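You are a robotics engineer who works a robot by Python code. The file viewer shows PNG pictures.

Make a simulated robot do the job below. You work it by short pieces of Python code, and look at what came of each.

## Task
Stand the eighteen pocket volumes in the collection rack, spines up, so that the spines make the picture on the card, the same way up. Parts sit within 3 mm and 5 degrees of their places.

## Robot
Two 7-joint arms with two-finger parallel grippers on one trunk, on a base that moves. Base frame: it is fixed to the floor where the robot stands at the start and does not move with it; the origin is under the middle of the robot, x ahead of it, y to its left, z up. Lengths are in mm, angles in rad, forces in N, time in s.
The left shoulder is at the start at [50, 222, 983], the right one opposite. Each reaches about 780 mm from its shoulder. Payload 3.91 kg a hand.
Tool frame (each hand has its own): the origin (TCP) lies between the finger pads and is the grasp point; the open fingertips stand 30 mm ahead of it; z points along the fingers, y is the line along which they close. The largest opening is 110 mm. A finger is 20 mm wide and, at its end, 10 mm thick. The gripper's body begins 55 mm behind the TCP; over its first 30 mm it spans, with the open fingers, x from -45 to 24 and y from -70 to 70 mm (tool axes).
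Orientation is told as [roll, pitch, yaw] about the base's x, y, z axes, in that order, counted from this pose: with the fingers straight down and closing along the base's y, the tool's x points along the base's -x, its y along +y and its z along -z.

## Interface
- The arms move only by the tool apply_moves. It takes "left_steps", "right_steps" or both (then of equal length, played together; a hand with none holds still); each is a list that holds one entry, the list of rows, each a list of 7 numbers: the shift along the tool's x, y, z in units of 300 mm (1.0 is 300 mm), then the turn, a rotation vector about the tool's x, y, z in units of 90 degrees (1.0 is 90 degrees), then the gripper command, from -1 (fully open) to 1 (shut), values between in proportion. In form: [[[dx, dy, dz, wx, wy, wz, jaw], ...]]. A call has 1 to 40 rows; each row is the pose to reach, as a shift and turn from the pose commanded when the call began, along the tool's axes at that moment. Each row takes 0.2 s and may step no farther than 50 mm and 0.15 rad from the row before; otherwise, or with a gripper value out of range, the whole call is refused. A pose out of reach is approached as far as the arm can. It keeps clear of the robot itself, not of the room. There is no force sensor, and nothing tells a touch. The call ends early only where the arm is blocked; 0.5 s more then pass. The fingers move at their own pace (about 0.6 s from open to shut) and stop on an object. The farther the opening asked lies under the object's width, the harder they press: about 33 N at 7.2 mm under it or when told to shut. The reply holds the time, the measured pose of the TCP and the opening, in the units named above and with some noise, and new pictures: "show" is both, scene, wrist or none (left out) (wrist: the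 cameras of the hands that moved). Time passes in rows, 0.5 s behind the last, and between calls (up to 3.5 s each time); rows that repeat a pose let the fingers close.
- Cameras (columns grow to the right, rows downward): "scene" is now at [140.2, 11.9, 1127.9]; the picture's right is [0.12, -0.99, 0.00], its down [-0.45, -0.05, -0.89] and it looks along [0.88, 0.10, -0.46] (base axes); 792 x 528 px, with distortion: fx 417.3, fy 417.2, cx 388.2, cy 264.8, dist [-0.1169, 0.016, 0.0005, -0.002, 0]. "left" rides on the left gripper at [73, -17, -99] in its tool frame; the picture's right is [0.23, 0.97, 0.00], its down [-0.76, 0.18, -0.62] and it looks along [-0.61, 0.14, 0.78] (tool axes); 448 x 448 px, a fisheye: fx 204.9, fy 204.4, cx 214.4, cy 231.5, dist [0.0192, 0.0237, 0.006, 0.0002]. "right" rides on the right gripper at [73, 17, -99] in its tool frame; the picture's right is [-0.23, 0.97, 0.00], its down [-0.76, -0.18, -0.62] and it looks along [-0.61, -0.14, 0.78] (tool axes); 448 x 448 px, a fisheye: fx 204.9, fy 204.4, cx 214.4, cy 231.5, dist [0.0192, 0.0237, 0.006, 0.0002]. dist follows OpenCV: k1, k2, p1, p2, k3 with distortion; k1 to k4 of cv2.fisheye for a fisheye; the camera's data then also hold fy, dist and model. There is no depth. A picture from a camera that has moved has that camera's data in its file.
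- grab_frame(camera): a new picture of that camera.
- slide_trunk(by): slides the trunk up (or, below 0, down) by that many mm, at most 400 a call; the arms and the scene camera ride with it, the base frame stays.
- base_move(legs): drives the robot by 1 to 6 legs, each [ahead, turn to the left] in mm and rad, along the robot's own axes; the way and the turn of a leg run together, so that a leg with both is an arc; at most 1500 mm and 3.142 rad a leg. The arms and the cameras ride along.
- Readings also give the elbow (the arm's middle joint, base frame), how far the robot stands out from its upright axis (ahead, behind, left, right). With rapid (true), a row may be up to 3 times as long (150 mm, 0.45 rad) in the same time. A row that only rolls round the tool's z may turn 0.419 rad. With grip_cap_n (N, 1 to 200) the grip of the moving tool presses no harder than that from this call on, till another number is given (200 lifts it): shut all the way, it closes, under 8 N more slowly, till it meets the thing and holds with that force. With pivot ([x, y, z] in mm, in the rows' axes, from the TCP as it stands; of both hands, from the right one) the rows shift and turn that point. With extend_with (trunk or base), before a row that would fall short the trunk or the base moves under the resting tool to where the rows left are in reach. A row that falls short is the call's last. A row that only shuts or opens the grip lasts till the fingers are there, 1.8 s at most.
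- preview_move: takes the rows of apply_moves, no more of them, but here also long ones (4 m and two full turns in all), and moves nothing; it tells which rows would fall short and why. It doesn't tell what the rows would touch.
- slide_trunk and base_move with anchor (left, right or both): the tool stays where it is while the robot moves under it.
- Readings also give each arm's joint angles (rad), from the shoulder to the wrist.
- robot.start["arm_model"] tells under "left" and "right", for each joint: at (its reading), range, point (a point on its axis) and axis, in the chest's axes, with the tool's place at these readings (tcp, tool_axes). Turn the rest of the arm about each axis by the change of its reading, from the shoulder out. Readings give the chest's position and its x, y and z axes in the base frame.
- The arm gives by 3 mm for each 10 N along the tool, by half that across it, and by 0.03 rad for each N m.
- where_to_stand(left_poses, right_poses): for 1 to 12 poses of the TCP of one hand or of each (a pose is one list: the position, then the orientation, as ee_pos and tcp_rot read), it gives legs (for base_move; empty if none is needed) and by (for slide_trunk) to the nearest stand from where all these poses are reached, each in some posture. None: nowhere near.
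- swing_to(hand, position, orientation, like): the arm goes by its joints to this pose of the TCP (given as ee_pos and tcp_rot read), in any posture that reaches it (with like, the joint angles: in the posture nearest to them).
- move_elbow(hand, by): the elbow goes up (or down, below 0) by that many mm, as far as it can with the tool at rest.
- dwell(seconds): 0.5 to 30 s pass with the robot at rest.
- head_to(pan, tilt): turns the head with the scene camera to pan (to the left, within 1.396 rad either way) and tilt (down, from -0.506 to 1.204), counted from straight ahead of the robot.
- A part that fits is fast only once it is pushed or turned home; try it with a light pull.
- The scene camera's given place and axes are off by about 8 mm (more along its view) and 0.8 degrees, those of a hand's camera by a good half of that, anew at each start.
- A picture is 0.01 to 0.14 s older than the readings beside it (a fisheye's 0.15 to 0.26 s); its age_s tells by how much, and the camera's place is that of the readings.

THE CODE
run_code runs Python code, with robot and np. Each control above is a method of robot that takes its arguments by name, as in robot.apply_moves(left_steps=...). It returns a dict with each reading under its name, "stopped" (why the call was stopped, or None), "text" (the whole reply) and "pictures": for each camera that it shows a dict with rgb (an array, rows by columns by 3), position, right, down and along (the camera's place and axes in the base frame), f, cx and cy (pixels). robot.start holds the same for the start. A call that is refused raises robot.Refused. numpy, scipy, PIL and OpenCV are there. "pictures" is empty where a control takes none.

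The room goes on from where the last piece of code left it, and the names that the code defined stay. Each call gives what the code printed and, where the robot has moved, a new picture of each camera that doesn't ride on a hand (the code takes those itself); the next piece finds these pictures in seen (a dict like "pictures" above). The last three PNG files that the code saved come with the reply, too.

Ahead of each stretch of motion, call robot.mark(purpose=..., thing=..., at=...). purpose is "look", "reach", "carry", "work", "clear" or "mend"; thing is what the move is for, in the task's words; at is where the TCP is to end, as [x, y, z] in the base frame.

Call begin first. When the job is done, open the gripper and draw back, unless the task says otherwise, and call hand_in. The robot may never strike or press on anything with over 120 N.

Request:
begin()

```text
The code runs in /workdir/runs/start0.
clock: 0.0
left_ee_pos: [289.2, 278.7, 1125.8]
left_tcp_rot: [0.001, 0.001, 0.0]
left_gripper_width: 110.0
left_joint angles: [-0.07, 2.302, 0.798, 1.71, -0.663, 1.963, -2.466]
left_elbow: [81.9, 431.5, 1188.2]
right_ee_pos: [433.1, -55.9, 1129.1]
right_tcp_rot: [-0.001, -0.001, 0.002]
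right_gripper_width: 109.9
right_joint angles: [2.327, 0.164, -1.646, 0.979, -0.948, 2.011, -2.215]
right_elbow: [266.7, -250.3, 1183.3]
trunk travel left (down, up): [-225.0, 257.0]
robot x, y, heading: [-1.0, -1.0, 0.008]
stands out: [481.0, 293.0, 508.0, 317.0]
chest position: [-0.1, -0.1, 982.6]
chest axes: [[1.0, 0.0, 0.0], [0.0, 1.0, 0.0], [0.0, 0.0, 1.0]]
head pan, tilt: [0.119, 0.473]
at 0 s; pictures: scene
```

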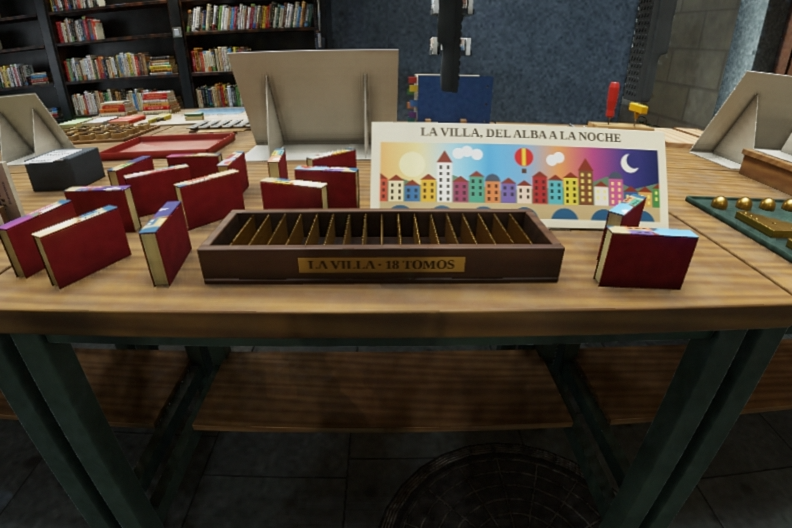

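```python
import json, os
from PIL import Image
print(os.getcwd())
def show(d, ind=0):
    for k,v in d.items():
        if isinstance(v,dict):
            print(' '*ind+k+':'); show(v,ind+2)
        elif isinstance(v,np.ndarray) and v.size>30:
            print(' '*ind+k, v.shape)
        else: print(' '*ind+k, v)
show(robot.start)
print([m for m in dir(robot) if not m.startswith('_')])
r=robot.grab_frame(camera='left')
show(r)
L=r['pictures']['left']
R=robot.grab_frame(camera='right')['pictures']['right']
S=robot.grab_frame(camera='scene')['pictures']['scene']
Image.fromarray(L['rgb']).resize((896,896),Image.LANCZOS).save('l.png')
Image.fromarray(R['rgb']).resize((896,896),Image.LANCZOS).save('r.png')
Image.fromarray(S['rgb']).resize((1584,1056),Image.LANCZOS).save('s.png')
```

```text
/workdir/runs/start0
stopped None
text clock: 0.0
left_ee_pos: [289.2, 278.7, 1125.8]
left_tcp_rot: [0.001, 0.001, 0.0]
left_gripper_width: 110.0
left_joint angles: [-0.07, 2.302, 0.798, 1.71, -0.663, 1.963, -2.466]
left_elbow: [81.9, 431.5, 1188.2]
right_ee_pos: [433.1, -55.9, 1129.1]
right_tcp_rot: [-0.001, -0.001, 0.002]
right_gripper_width: 109.9
right_joint angles: [2.327, 0.164, -1.646, 0.979, -0.948, 2.011, -2.215]
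right_elbow: [266.7, -250.3, 1183.3]
trunk travel left (down, up): [-225.0, 257.0]
robot x, y, heading: [-1.0, -1.0, 0.008]
stands out: [481.0, 293.0, 508.0, 317.0]
chest position: [-0.1, -0.1, 982.6]
chest axes: [[1.0, 0.0, 0.0], [0.0, 1.0, 0.0], [0.0, 0.0, 1.0]]
head pan, tilt: [0.119, 0.473]
clock 0.0
left_ee_pos [289.2, 278.7, 1125.8]
left_tcp_rot [0.001, 0.001, 0.0]
left_gripper_width 110.0
left_joint angles [-0.07, 2.302, 0.798, 1.71, -0.663, 1.963, -2.466]
left_elbow [81.9, 431.5, 1188.2]
right_ee_pos [433.1, -55.9, 1129.1]
right_tcp_rot [-0.001, -0.001, 0.002]
right_gripper_width 109.9
right_joint angles [2.327, 0.164, -1.646, 0.979, -0.948, 2.011, -2.215]
right_elbow [266.7, -250.3, 1183.3]
trunk travel left (down, up) [-225.0, 257.0]
robot x, y, heading [-1.0, -1.0, 0.008]
stands out [481.0, 293.0, 508.0, 317.0]
chest position [-0.1, -0.1, 982.6]
chest axes [[1.0, 0.0, 0.0], [0.0, 1.0, 0.0], [0.0, 0.0, 1.0]]
head pan, tilt [0.119, 0.473]
pictures:
  scene:
    position [ 140.2   11.9 1127.9]
    right [ 0.1178 -0.993   0.    ]
    down [-0.4529 -0.0537 -0.89  ]
    along [ 0.8838  0.1048 -0.456 ]
    f 417.3
    cx 388.2
    cy 264.8
    fy 417.2
    dist [-0.1169  0.016   0.0005 -0.002   0.    ]
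    model radial
    age_s 0.043
    rgb (528, 792, 3)
  right:
    position [ 360.6  -39.3 1227.2]
    right [ 2.265e-01  9.740e-01 -5.000e-04]
    down [ 0.7617 -0.1769  0.6233]
    along [ 0.607  -0.1415 -0.782 ]
    f 204.9
    cx 214.4
    cy 231.5
    fy 204.4
    dist [0.0192 0.0237 0.006  0.0002]
    model fisheye
    age_s 0.252
    rgb (448, 448, 3)
  left:
    position [ 217.5  264.1 1224.6]
    right [-0.2264  0.974  -0.0013]
    down [0.7623 0.178  0.6223]
    along [ 0.6064  0.1398 -0.7828]
    f 204.9
    cx 214.4
    cy 231.5
    fy 204.4
    dist [0.0192 0.0237 0.006  0.0002]
    model fisheye
    age_s 0.232
    rgb (448, 448, 3)
arm_model:
  left:
    at [-0.07034, 2.30296, 0.79692, 1.71112, -0.6627, 1.96419, -2.46667]
    range [[-1.15192, 2.96706], [-0.40143, 2.56563], [-2.56563, 2.56563], [0.03491, 2.51327], [-2.86234, 2.86234], [-2.00713, 2.00713], [-3.00197, 3.00197]]
    point [[50.0, 157.8, 0.0], [50.0, 222.2, 0.0], [54.2, 288.6, 59.5], [78.7, 434.0, 208.1], [148.1, 394.2, 258.0], [289.2, 281.1, 333.1], [289.2, 281.1, 278.1]]
    axis [[0.0, -1.0, 0.0], [0.9975, 0.0, -0.0703], [-0.047, -0.7437, -0.6668], [0.6769, 0.4672, -0.5688], [-0.7207, 0.5775, -0.3835], [0.6255, 0.7802, -0.0007], [0.0004, 0.0006, 1.0]]
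    slides [False, False, False, False, False, False, False]
    tcp [289.2, 281.0, 143.1]
    tool_axes [[-1.0, 0.0008, 0.0004], [0.0008, 1.0, -0.0006], [-0.0004, -0.0006, -1.0]]
  right:
    at [2.32617, 0.16441, -1.64585, 0.97878, -0.94684, 2.00992, -2.21412]
    range [[-1.15192, 2.96706], [-0.40143, 2.56563], [-2.56563, 2.56563], [0.03491, 2.51327], [-2.86234, 2.86234], [-2.00713, 2.00713], [-3.00197, 3.00197]]
    point [[50.0, -157.8, 0.0], [50.0, -222.2, 0.0], [114.1, -236.8, 60.4], [267.1, -251.3, 202.4], [327.1, -198.1, 252.2], [433.3, -56.1, 335.4], [433.3, -56.2, 280.4]]
    axis [[0.0, -1.0, 0.0], [0.6855, 0.0, -0.728], [0.7182, -0.1636, 0.6763], [-0.6747, 0.074, 0.7344], [0.542, 0.725, 0.4249], [-0.8008, 0.599, -0.0005], [0.0002, -0.0005, -1.0]]
    slides [False, False, False, False, False, False, False]
    tcp [433.3, -56.2, 145.4]
    tool_axes [[-1.0, -0.0012, -0.0002], [-0.0012, 1.0, -0.0005], [0.0002, -0.0005, -1.0]]
['Refused', 'start']
stopped None
text taken
taken 
pictures:
  left:
    position [ 217.5  264.1 1224.6]
    right [-0.2264  0.974  -0.0013]
    down [0.7623 0.178  0.6223]
    along [ 0.6064  0.1398 -0.7828]
    f 204.9
    cx 214.4
    cy 231.5
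    fy 204.4
    dist [0.0192 0.0237 0.006  0.0002]
    model fisheye
    age_s 0.232
    rgb (448, 448, 3)
at 0 s; pictures: l.png, r.png, s.png
```

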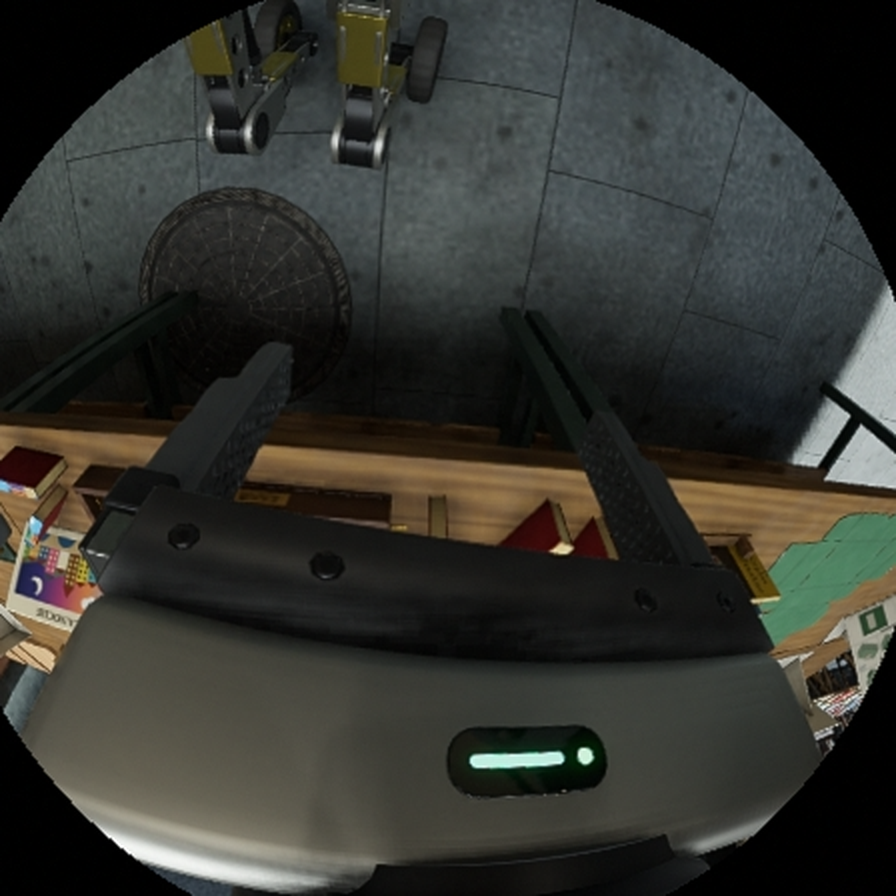

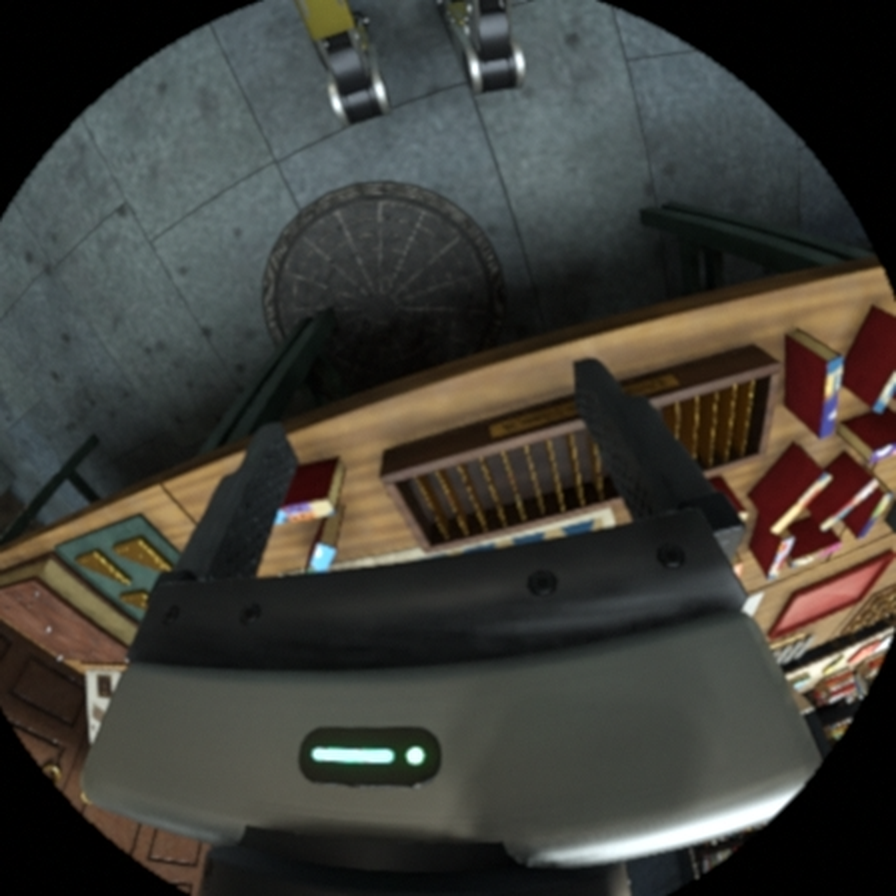

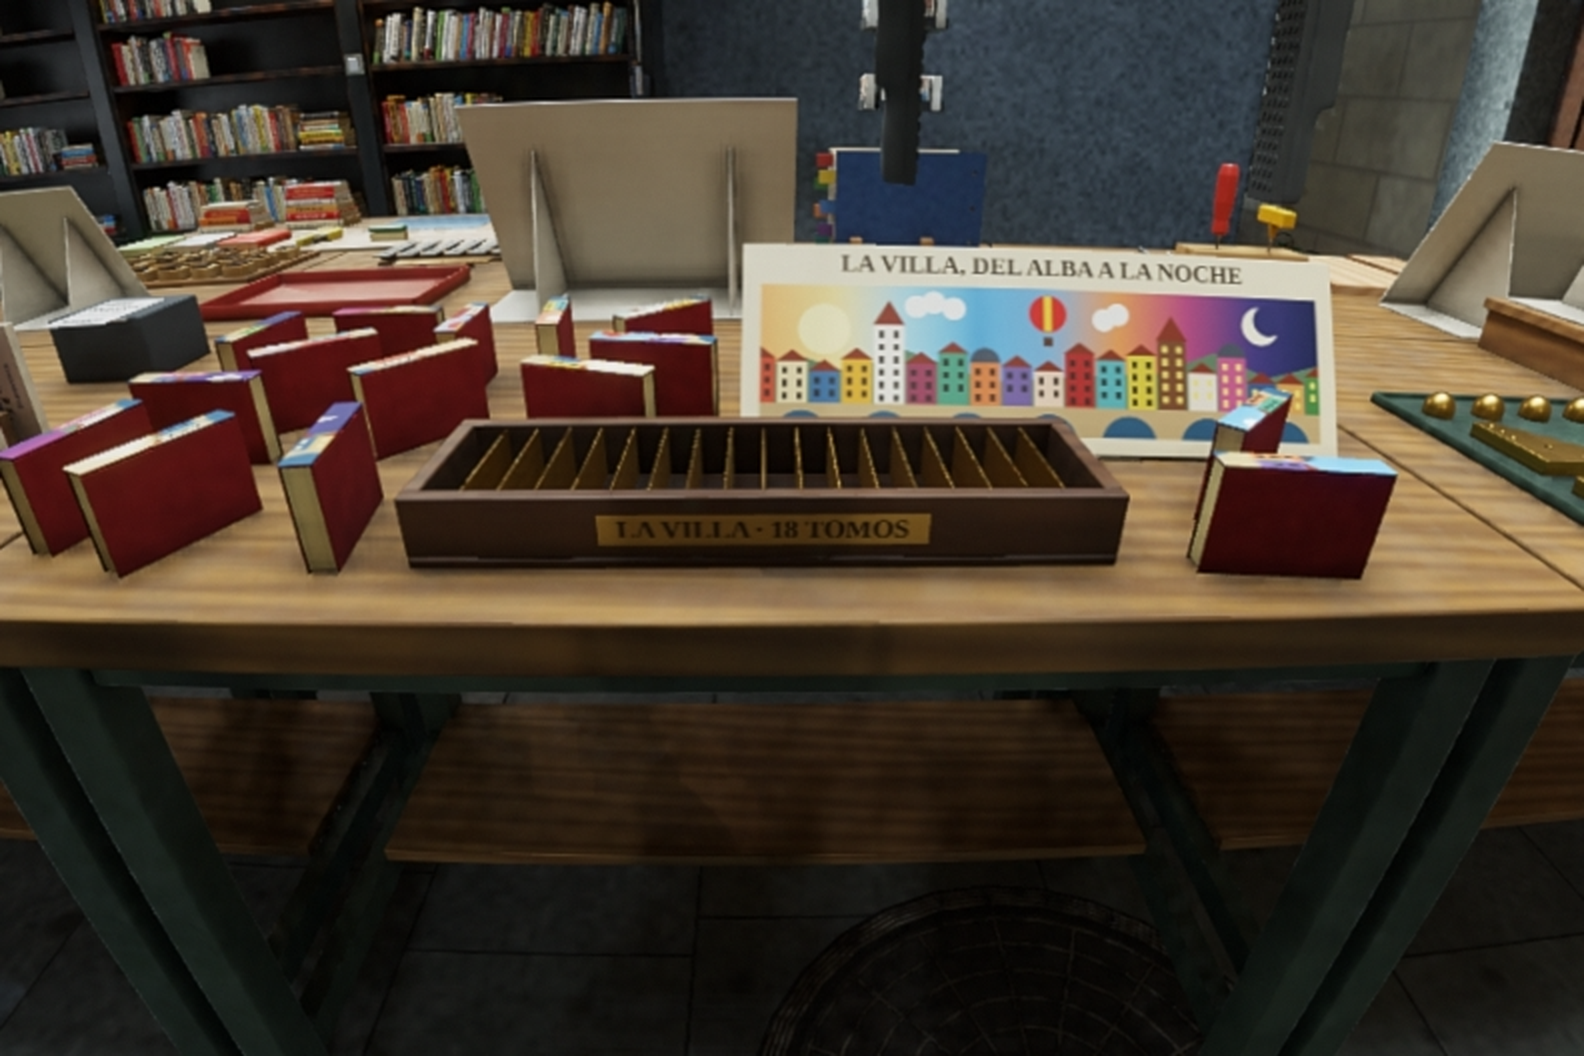

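```python
import cv2, pickle
from scipy.spatial.transform import Rotation as Rot
from scipy.optimize import least_squares
from PIL import ImageDraw
np.set_printoptions(precision=3, suppress=True, linewidth=160)
def camR(P):
    M=np.array([P['right'],P['down'],P['along']],float)
    u,s,vt=np.linalg.svd(M); return u@vt
def proj(P,X):
    X=np.asarray(X,float); sh=X.shape[:-1]
    Xc=(X.reshape(-1,3)-np.array(P['position']))@camR(P).T
    d=P['dist']
    if P['model']=='fisheye':
        r=np.hypot(Xc[:,0],Xc[:,1])+1e-12; th=np.arctan2(r,Xc[:,2])
        td=th*(1+d[0]*th**2+d[1]*th**4+d[2]*th**6+d[3]*th**8)
        x=Xc[:,0]/r*td; y=Xc[:,1]/r*td
    else:
        a=Xc[:,0]/Xc[:,2]; b=Xc[:,1]/Xc[:,2]; r2=a*a+b*b
        k=1+d[0]*r2+d[1]*r2**2+d[4]*r2**3
        x=a*k+2*d[2]*a*b+d[3]*(r2+2*a*a); y=b*k+d[2]*(r2+2*b*b)+2*d[3]*a*b
    return np.stack([x*P['f']+P['cx'],y*P['fy']+P['cy']],-1).reshape(sh+(2,))
def ray(P,uv):
    uv=np.asarray(uv,float); sh=uv.shape[:-1]; uv=uv.reshape(-1,2)
    x=(uv[:,0]-P['cx'])/P['f']; y=(uv[:,1]-P['cy'])/P['fy']; d=P['dist']
    if P['model']=='fisheye':
        td=np.hypot(x,y)+1e-12; th=td.copy()
        for _ in range(20):
            f=th*(1+d[0]*th**2+d[1]*th**4+d[2]*th**6+d[3]*th**8)-td
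            g=1+3*d[0]*th**2+5*d[1]*th**4+7*d[2]*th**6+9*d[3]*th**8
            th-=f/g
        v=np.stack([x/td*np.sin(th),y/td*np.sin(th),np.cos(th)],-1)
    else:
        a=x.copy(); b=y.copy()
        for _ in range(40):
            r2=a*a+b*b; k=1+d[0]*r2+d[1]*r2**2+d[4]*r2**3
            a=(x-2*d[2]*a*b-d[3]*(r2+2*a*a))/k; b=(y-d[2]*(r2+2*b*b)-2*d[3]*a*b)/k
        v=np.stack([a,b,np.ones_like(a)],-1); v/=np.linalg.norm(v,axis=1)[:,None]
    return (v@camR(P)).reshape(sh+(3,))
def onz(P,uv,z):
    v=ray(P,uv); p=np.array(P['position']); t=(z-p[2])/v[...,2]
    return p+v*t[...,None]
def tri(obs):
    A=np.zeros((3,3)); b=np.zeros(3)
    for P,uv in obs:
        v=ray(P,uv); M=np.eye(3)-np.outer(v,v); A+=M; b+=M@np.array(P['position'])
    X=np.linalg.solve(A,b)
    return X,[np.round(proj(P,X)-uv,1) for P,uv in obs]
def crop(P,box,k,name,grid=0,gain=1.0):
    im=P['rgb'] if isinstance(P,dict) else P
    x0,y0,x1,y1=box
    a=np.clip(255*(im[y0:y1,x0:x1]/255.)**(1/gain),0,255).astype(np.uint8)
    I=Image.fromarray(a).resize(((x1-x0)*k,(y1-y0)*k),Image.BICUBIC)
    if grid:
        D=ImageDraw.Draw(I)
        for x in range((x0//grid+1)*grid,x1,grid):
            X=(x-x0+.5)*k; D.line([X,0,X,8],fill='yellow'); D.text((X+2,8),str(x),fill='yellow')
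        for y in range((y0//grid+1)*grid,y1,grid):
            Y=(y-y0+.5)*k; D.line([0,Y,8,Y],fill='yellow'); D.text((10,Y-5),str(y),fill='yellow')
    if name: I.save(name)
    return I
def avg(cam,n=6):
    ps=[robot.grab_frame(camera=cam)['pictures'][cam] for _ in range(n)]
    P=dict(ps[-1]); P['rgb']=np.mean([p['rgb'] for p in ps],0).round().astype(np.uint8)
    P['std']=float(np.std([p['rgb'].astype(float) for p in ps],0).mean())
    return P
S0=avg('scene'); R0=avg('right'); L0=avg('left')
print(S0['std'],R0['std'],L0['std'])
crop(S0,(360,110,680,240),5,'a.png',20)
crop(S0,(0,130,370,300),4,'b.png',20)
for a,b in [((197.5,249),(389,181)),((564,247),(191,240)),((204,283),(380,173)),((558,281),(191,226))]:
    print(tri([(S0,np.array(a)),(R0,np.array(b))]))
```

```text
0.6623118120796594 2.929976352689087 1.976701462745251
(array([554.785, 285.941, 917.801]), [array([4.9, 3. ]), array([3.1, 0.2])])
(array([ 606.006, -144.352,  924.365]), [array([-0.5, -0. ]), array([-0.3,  0. ])])
(array([559.215, 294.241, 870.418]), [array([1.6, 1. ]), array([1. , 0.1])])
(array([ 605.907, -147.131,  877.799]), [array([0.7, 0.1]), array([ 0.4, -0. ])])
at 0 s; pictures: a.png, b.png
```

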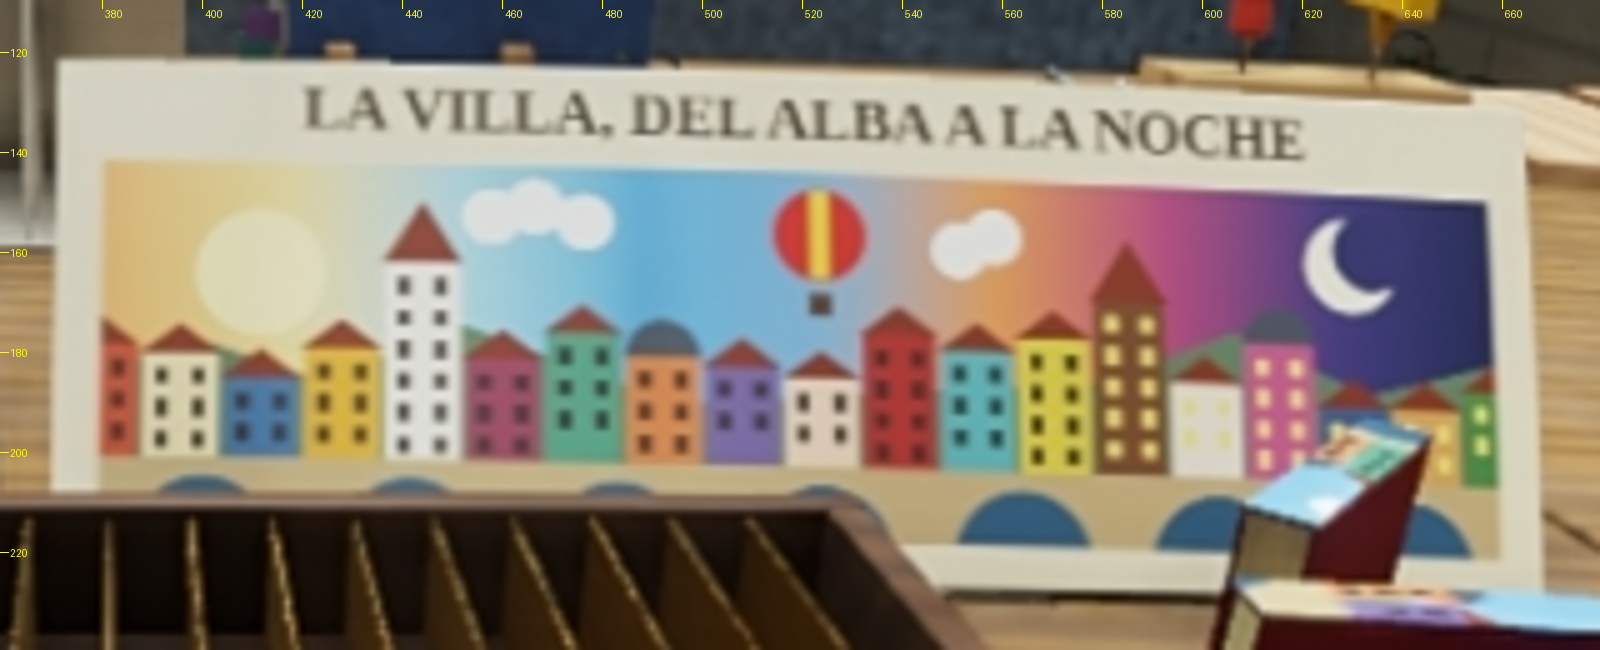

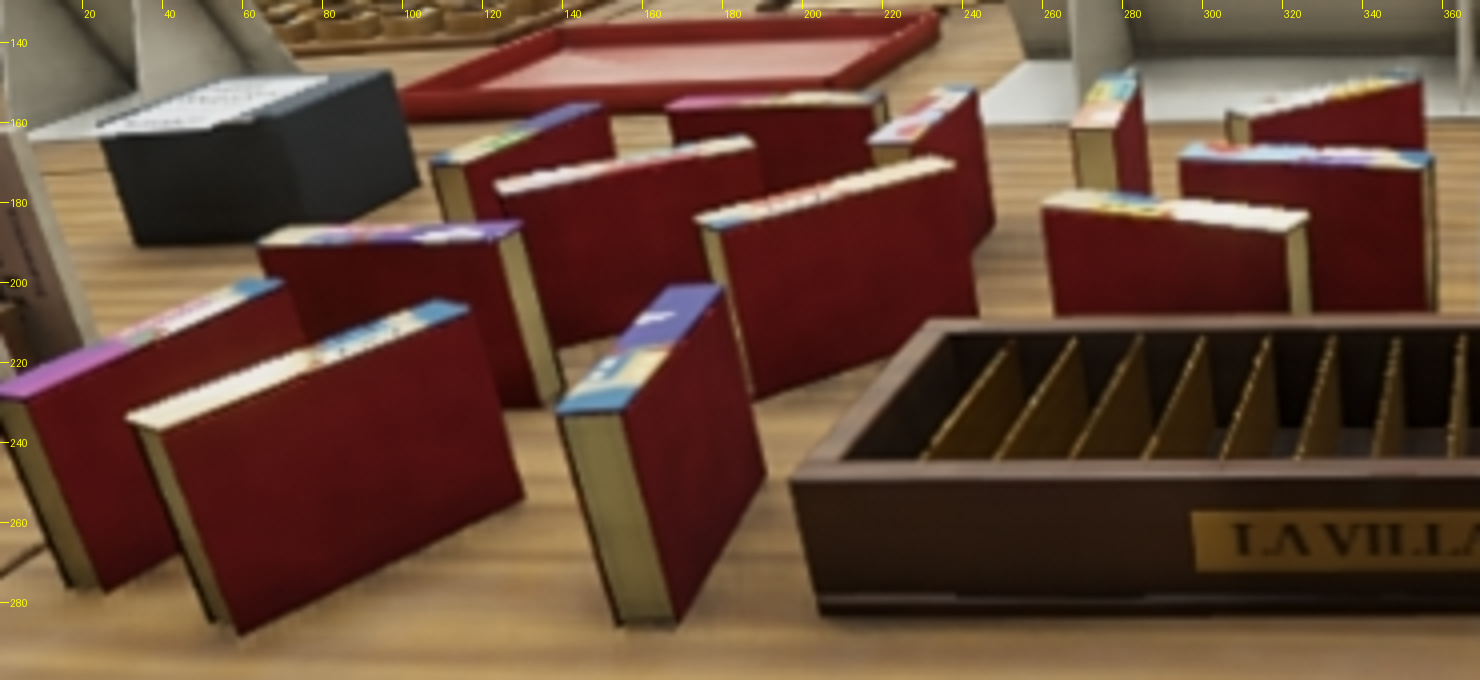

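```python
zt=875
for uv in [(5,311),(200,311),(400,311),(600,310),(785,305)]: print('edge',onz(S0,uv,zt))
for uv in [(204,283),(558,281),(59,288),(155,286),(600,286),(681,288),(369,222),(668,229)]: print(uv,onz(S0,uv,zt))
# feet
for uv in [(118,76),(180,84),(212,50),(140,25)]: print('foot',onz(L0,uv,60),onz(L0,uv,300))
for a,b in [((118,76),(180,61)),((180,84),(248,46))]:
    print(tri([(L0,np.array(a)),(R0,np.array(b))]))
print(tri([(L0,np.array((92,148))),(R0,np.array((161,156)))]), tri([(L0,np.array((256,155))),(R0,np.array((322,108)))]))
print(onz(L0,(92,148),0),onz(L0,(256,155),0),onz(R0,(161,156),0),onz(R0,(322,108),0))
crop(L0,(60,0,260,110),6,'a.png',20,1.5)
crop(R0,(100,0,300,110),6,'b.png',20,1.5)
```

```text
edge [457.102 508.85  875.   ]
edge [493.588 264.849 875.   ]
edge [521.743  44.139 875.   ]
edge [ 547.481 -180.962  875.   ]
edge [ 580.263 -435.063  875.   ]
(204, 283) [553.816 292.538 875.   ]
(558, 281) [ 611.169 -148.016  875.   ]
(59, 288) [516.161 481.398 875.   ]
(155, 286) [538.538 352.223 875.   ]
(600, 286) [ 604.032 -199.411  875.   ]
(681, 288) [ 610.289 -308.34   875.   ]
(369, 222) [781.749 120.157 875.   ]
(668, 229) [ 821.57 -392.55  875.  ]
foot [ 202.27  -268.754   60.   ] [ 205.409 -158.944  300.   ]
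foot [209.006  77.97   60.   ] [210.756 116.327 300.   ]
foot [  1.728 200.163  60.   ] [ 46.195 213.339 300.   ]
foot [ -75.564 -184.943   60.   ] [-15.17  -92.405 300.   ]
(array([ 205.441, -137.353,  347.941]), [array([-0.1, -0.1]), array([0.1, 0.1])])
(array([209.046, 124.584, 358.364]), [array([-0.2, -0.6]), array([0.4, 0.5])])
(array([ 642.365, -429.733,   52.058]), [array([-0.2, -0.5]), array([0.4, 0.4])]) (array([ 550.627,  625.551, -102.695]), [array([0.1, 0.7]), array([-0.4, -0.6])])
[ 664.868 -458.908    0.   ] [520.955 595.655   0.   ] [ 651.238 -448.722    0.   ] [539.717 576.444   0.   ]
at 0 s; pictures: a.png, b.png
```

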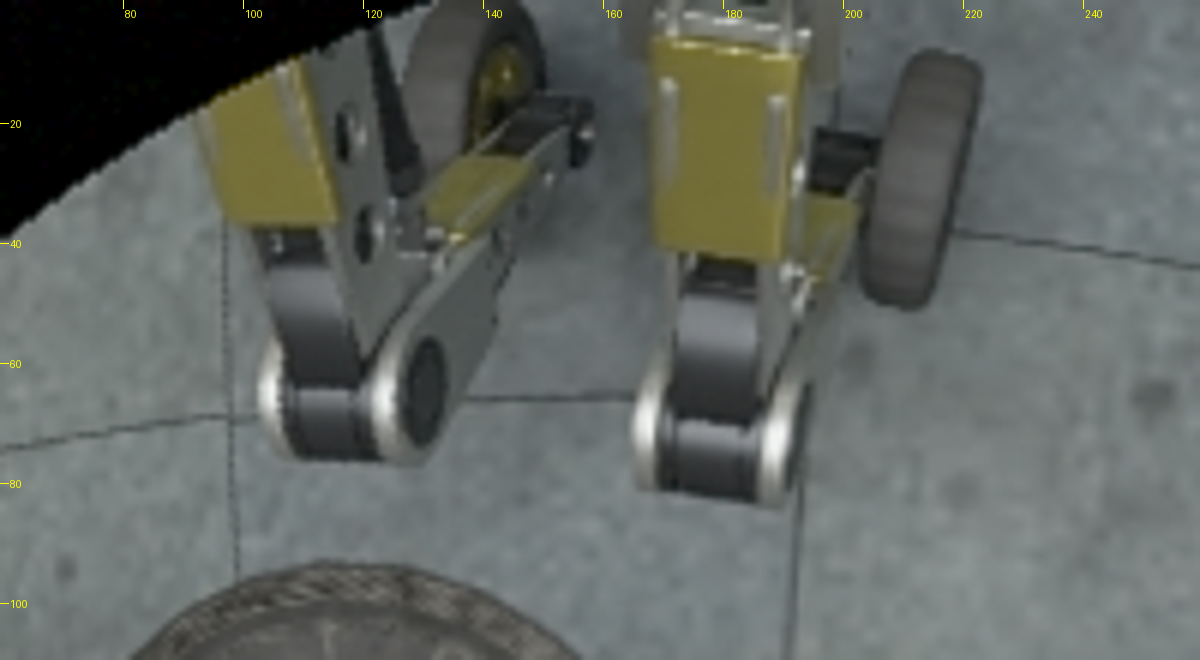

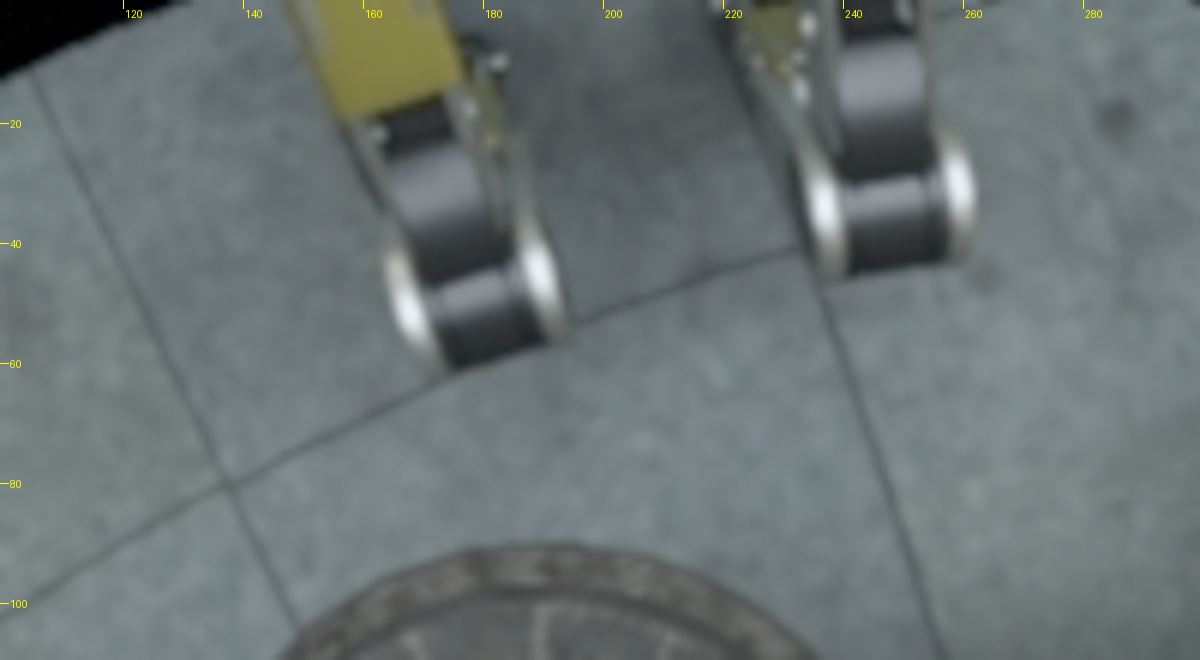

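```python
robot.mark(purpose='look',thing='pocket volumes and the collection rack',at=[289,279,1376])
r=robot.slide_trunk(by=250); print(r['text'])
r=robot.head_to(pan=0.25,tilt=0.68); print(r['text'])
S1=avg('scene'); R1=avg('right'); L1=avg('left')
crop(S1,(0,0,792,528),2,'a.png',50)
```

```text
clock: 3.6
left_ee_pos: [290.0, 280.9, 1376.3]
left_tcp_rot: [-0.001, 0.001, 0.0]
left_gripper_width: 110.0
left_joint angles: [-0.072, 2.304, 0.799, 1.705, -0.663, 1.969, -2.468]
left_elbow: [78.2, 434.6, 1441.5]
right_ee_pos: [433.1, -56.7, 1376.9]
right_tcp_rot: [-0.001, -0.001, 0.002]
right_gripper_width: 109.9
right_joint angles: [2.327, 0.164, -1.644, 0.976, -0.948, 2.014, -2.215]
right_elbow: [265.6, -252.7, 1431.5]
trunk travel left (down, up): [-475.0, 7.0]
robot x, y, heading: [-1.0, -1.0, 0.008]
stands out: [481.0, 293.0, 508.0, 316.0]
chest position: [-0.1, 0.3, 1230.5]
chest axes: [[1.0, 0.0, -0.0001], [0.0, 1.0, 0.0], [0.0001, 0.0, 1.0]]
head pan, tilt: [0.119, 0.473]
clock: 4.7
left_ee_pos: [289.9, 280.8, 1376.7]
left_tcp_rot: [0.001, 0.001, 0.0]
left_gripper_width: 110.0
left_joint angles: [-0.072, 2.306, 0.799, 1.703, -0.661, 1.969, -2.468]
left_elbow: [79.5, 432.2, 1441.7]
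right_ee_pos: [433.1, -57.1, 1377.5]
right_tcp_rot: [-0.001, -0.001, 0.002]
right_gripper_width: 109.9
right_joint angles: [2.328, 0.162, -1.644, 0.97, -0.948, 2.016, -2.217]
right_elbow: [266.2, -248.4, 1431.6]
trunk travel left (down, up): [-475.0, 7.0]
robot x, y, heading: [-1.0, -1.0, 0.008]
stands out: [481.0, 293.0, 508.0, 316.0]
chest position: [-0.2, 0.3, 1230.5]
chest axes: [[1.0, 0.0, 0.0], [0.0, 1.0, 0.0], [0.0, 0.0, 1.0]]
head pan, tilt: [0.25, 0.681]
at 5 s; pictures: scene, a.png
```

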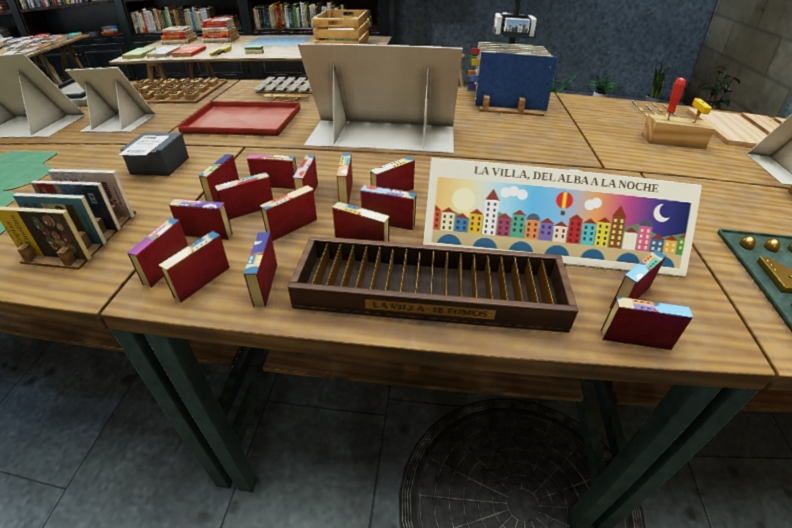

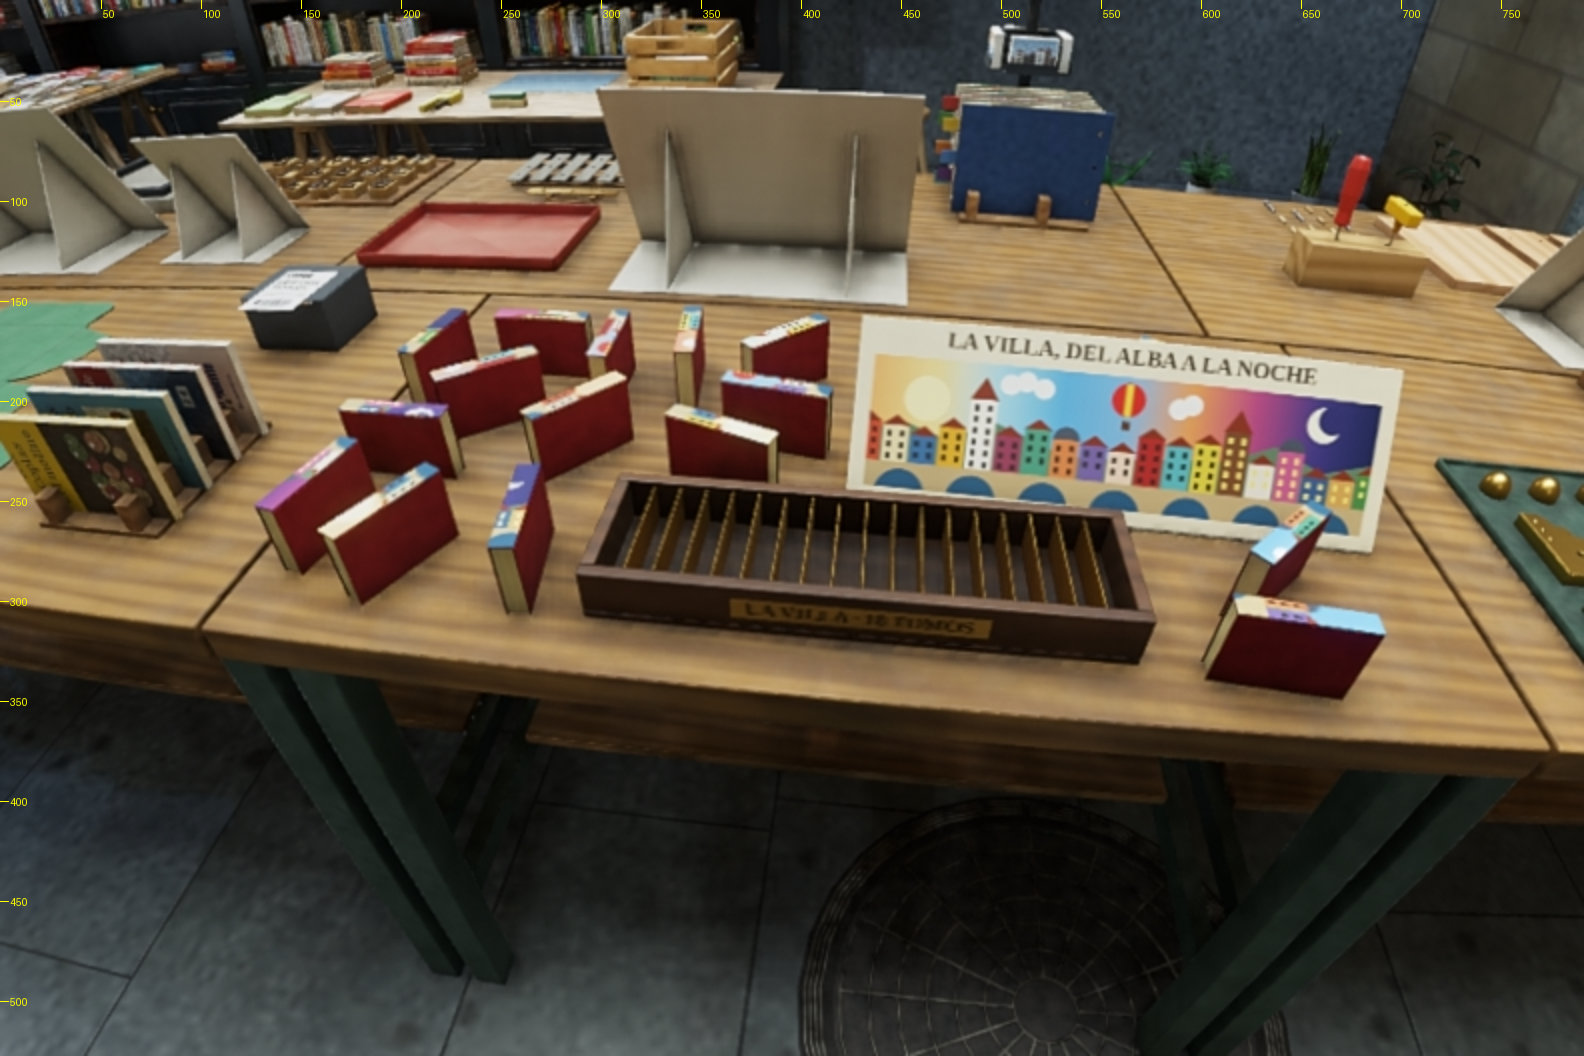

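```python
print(S1['position'],S1['along'])
for n,a,b in [('cardTL',(371,121.5),(430.5,157)),('cardTR',(664,132),(701,184)),('cardBR',(668.5,229),(686,275.5)),('rackFL',(197.5,249),(288.5,284.5)),('rackFR',(564,247),(577.5,309)),('rackFLb',(204,283),(291.5,306)),('rackFRb',(558,281),(569,331)),('rackBL',(231,209),(310,238)),('rackBR',(533,209),(561,255)),('bk',(139,232),(244,273)),('bkb',(153.5,286),(253,306)),('far',(354,150),(414,158))]:
    print(n,tri([(S0,np.array(a)),(S1,np.array(b))]))
crop(S1,(410,130,720,290),5,'a.png',20)
crop(S1,(110,140,430,320),5,'b.png',20)
crop(R1,(0,100,448,340),3,'c.png',20)
```

```text
[ 131.    23.2 1355.8] [ 0.753  0.192 -0.63 ]
cardTL (array([ 851.285,  125.117, 1027.861]), [array([-0.1,  0. ]), array([ 0.1, -0. ])])
cardTR (array([ 894.968, -378.132, 1026.417]), [array([-1.3, -0.2]), array([1.2, 0.4])])
cardBR (array([ 804.646, -381.88 ,  881.566]), [array([-0.8, -0.2]), array([0.7, 0.3])])
rackFL (array([570.676, 300.702, 914.047]), [array([ 1.1, -0.3]), array([-0.8,  0.3])])
rackFR (array([ 622.997, -149.025,  917.118]), [array([-1.3, -0.2]), array([1.1, 0.4])])
rackFLb (array([571.576, 303.436, 864.555]), [array([ 0.7, -0.2]), array([-0.6,  0.2])])
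rackFRb (array([ 620.708, -149.234,  870.165]), [array([-1.5, -0.3]), array([1.2, 0.5])])
rackBL (array([684.016, 308.629, 925.853]), [array([ 0.5, -0.1]), array([-0.4,  0.1])])
rackBR (array([ 751.441, -133.06 ,  920.821]), [array([-2. , -0.2]), array([1.7, 0.5])])
bk (array([548.32 , 360.678, 943.906]), [array([ 0.7, -0.2]), array([-0.5,  0.2])])
bkb (array([553.684, 366.066, 865.744]), [array([ 0.8, -0.3]), array([-0.6,  0.2])])
far (array([1017.895,  188.1  ,  944.797]), [array([ 0.4, -0. ]), array([-0.4,  0. ])])
at 5 s; pictures: a.png, b.png, c.png
```

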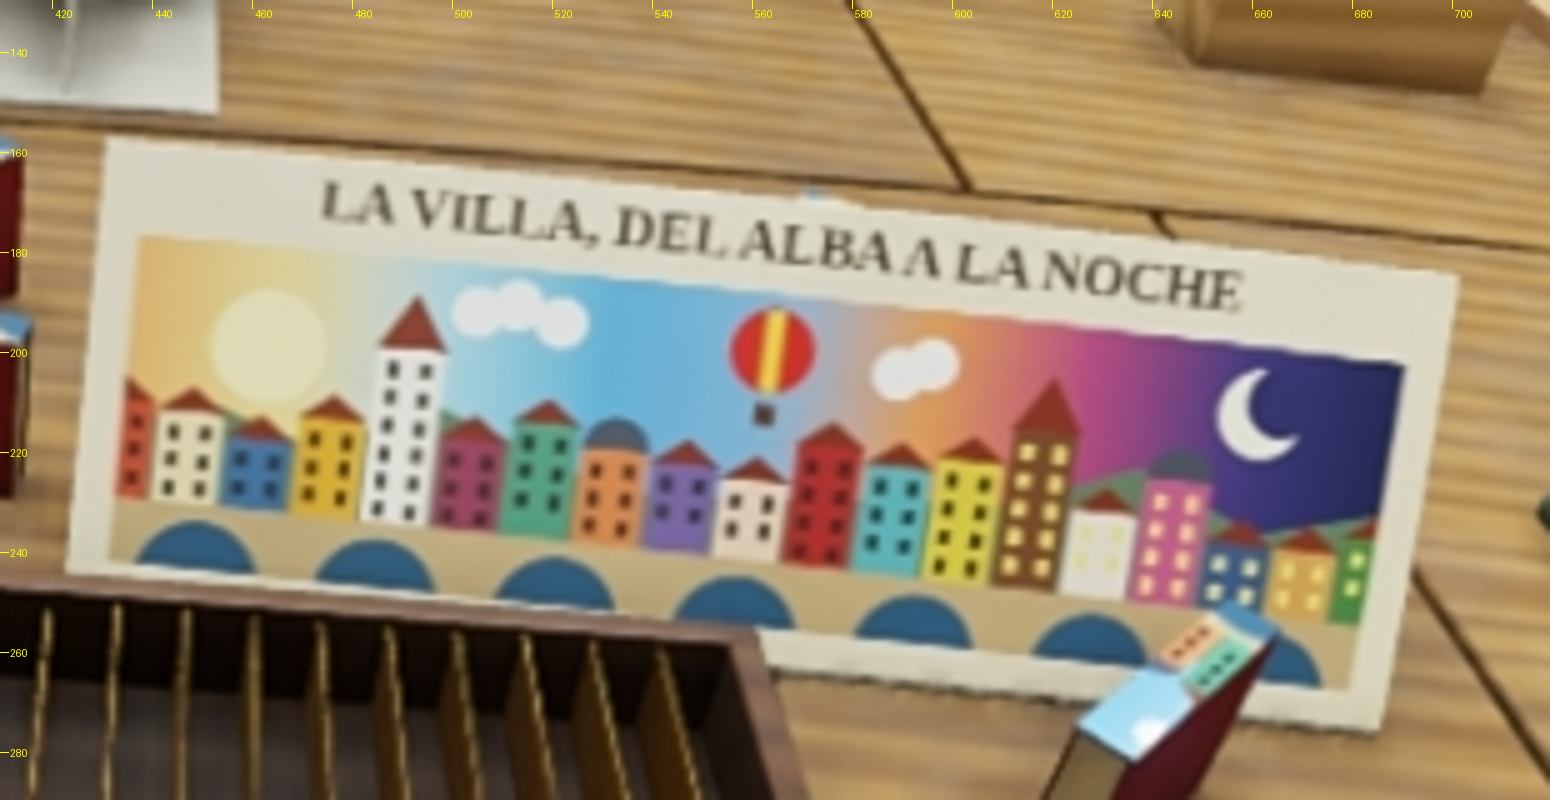

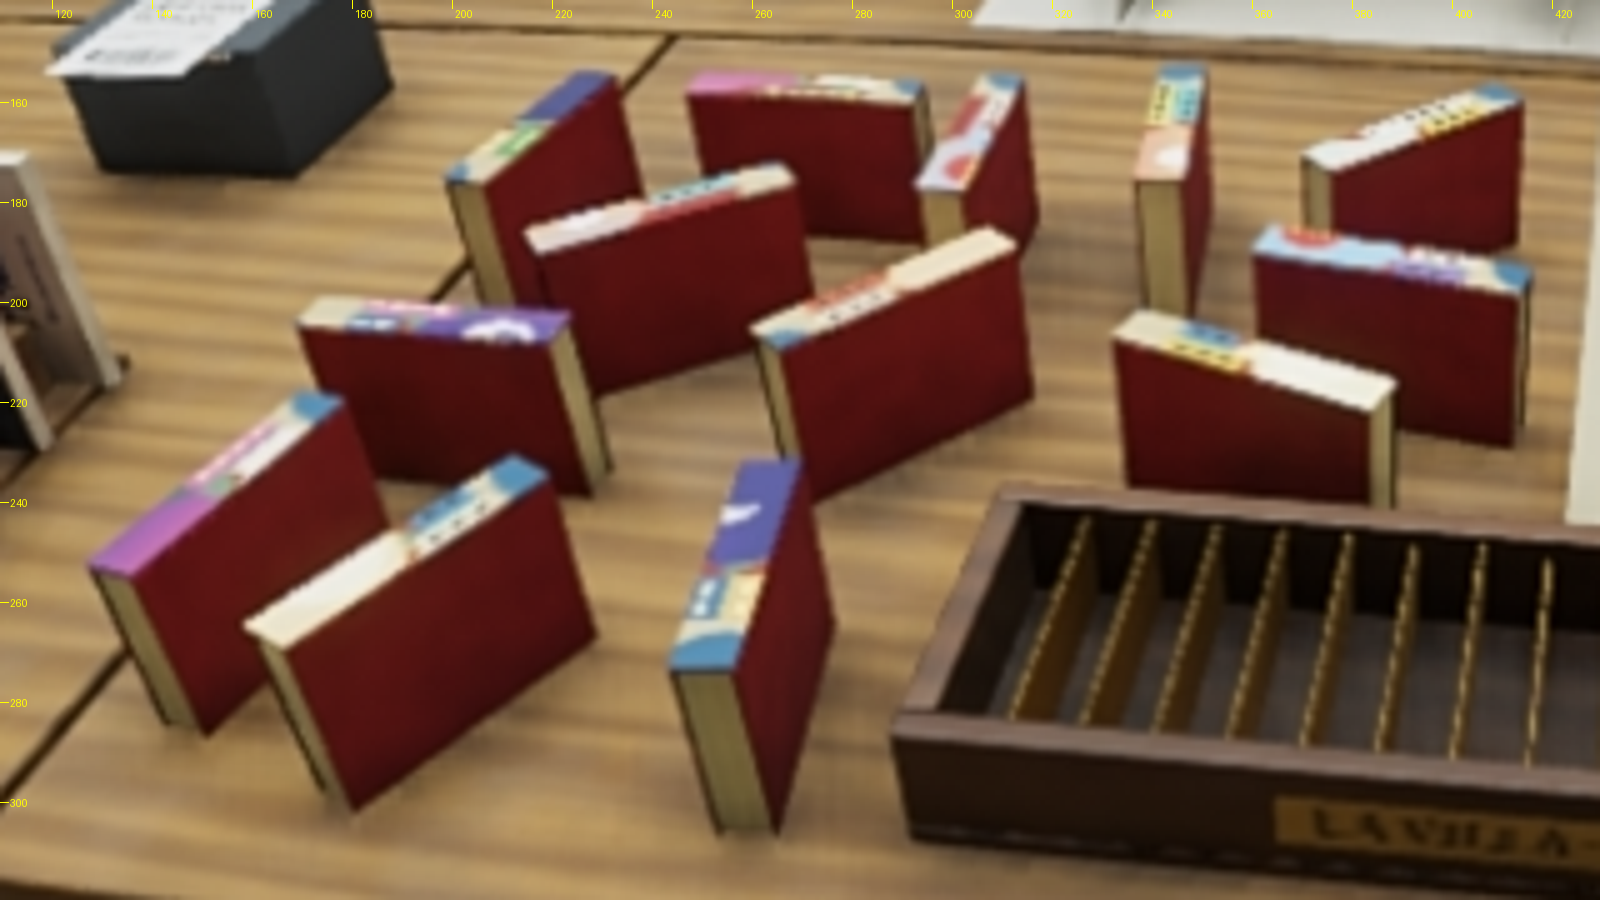

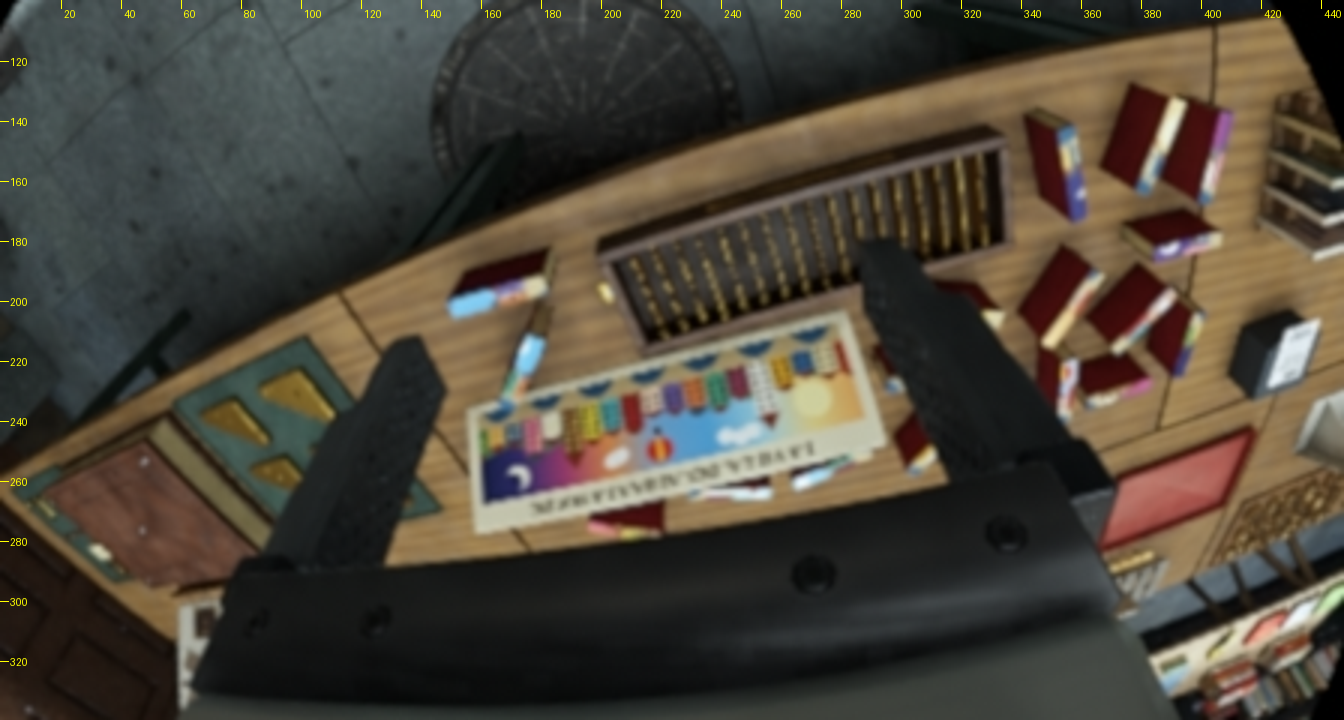

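```python
th=0.118
def T(p): 
    p=np.asarray(p); c,s=np.cos(th),np.sin(th)
    return np.stack([p[...,0]*c+p[...,1]*s,-p[...,0]*s+p[...,1]*c,p[...,2]],-1)
def px(x,y): return (110+x/5-0.5,140+y/5-0.5)
# (bottom end [arches], top end [sky]) of each spine in b.png
ends={15:((320,400),(112,572)),2:((530,465),(265,635)),17:((705,668),(770,462)),16:((308,310),(562,328)),18:((465,177),(598,75)),11:((785,175),(537,240)),1:((765,337),(1002,238)),13:((918,90),(692,84)),10:((1005,77),(940,185)),12:((1185,67),(1160,177)),4:((1510,92),(1315,162)),9:((1525,275),(1265,238)),3:((1128,322),(1385,395))}
for k,(a,b) in ends.items():
    A=T(onz(S1,px(*a),944)); B=T(onz(S1,px(*b),944)); d=B-A
    print(k,((A+B)/2)[:2].round(),round(np.linalg.norm(d),1),round(np.degrees(np.arctan2(d[1],d[0]))))
for k,(a,b) in {7:((660,253),(631,277)),8:((616,302),(691,313))}.items():
    A=T(onz(S1,a,944)); B=T(onz(S1,b,944)); d=B-A
    print(k,((A+B)/2)[:2].round(),round(np.linalg.norm(d),1),round(np.degrees(np.arctan2(d[1],d[0]))))
for uv in [(196,274),(221,278),(230,265),(256,264),(264,261),(284,252)]: print('hidden',T(onz(R1,uv,944)))
for uv in [(101,315),(400,350),(772,376),(245,147),(600,167)]: print('edge',T(onz(S1,uv,868)))
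for uv in [(288.5,284.5),(577.5,309),(310,238),(561,255)]: print('rack',T(onz(S1,uv,918)))
print(T(np.array([[851,125,1028],[895,-378,1026],[805,-382,870]])))
crop(L1,(0,0,448,448),2,'a.png',20,1.5)
crop(R1,(170,230,330,300),9,'b.png',20,1.0)
```

```text
15 [664. 500.] 110.2 171
2 [636. 411.] 111.4 156
17 [644. 293.] 112.4 11
16 [779. 476.] 113.3 -91
18 [952. 517.] 109.7 -7
11 [879. 421.] 108.5 129
1 [824. 302.] 111.3 -39
13 [1002.  403.] 111.6 92
10 [966. 308.] 111.5 -178
12 [986. 221.] 114.8 -173
4 [993. 111.] 114.3 137
9 [872. 105.] 109.3 81
3 [788. 147.] 111.8 -110
7 [ 693. -349.] 105.7 134
8 [ 589. -324.] 112.3 -95
hidden [ 936.215 -371.809  944.   ]
hidden [ 995.456 -284.56   944.   ]
hidden [ 930.561 -225.855  944.   ]
hidden [ 962.038 -128.725  944.   ]
hidden [956.78  -95.402 944.   ]
hidden [936.847 -12.524 944.   ]
edge [531.673 552.009 868.   ]
edge [532.133  42.576 868.   ]
edge [ 538.384 -535.46   868.   ]
edge [1222.132  577.244  868.   ]
edge [1233.509 -439.64   868.   ]
rack [598.665 228.306 918.   ]
rack [ 600.822 -219.392  918.   ]
rack [726.575 229.333 918.   ]
rack [ 735.405 -219.249  918.   ]
[[ 859.798   23.946 1028.   ]
 [ 844.276 -480.737 1026.   ]
 [ 754.431 -474.113  870.   ]]
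at 5 s; pictures: a.png, b.png
```

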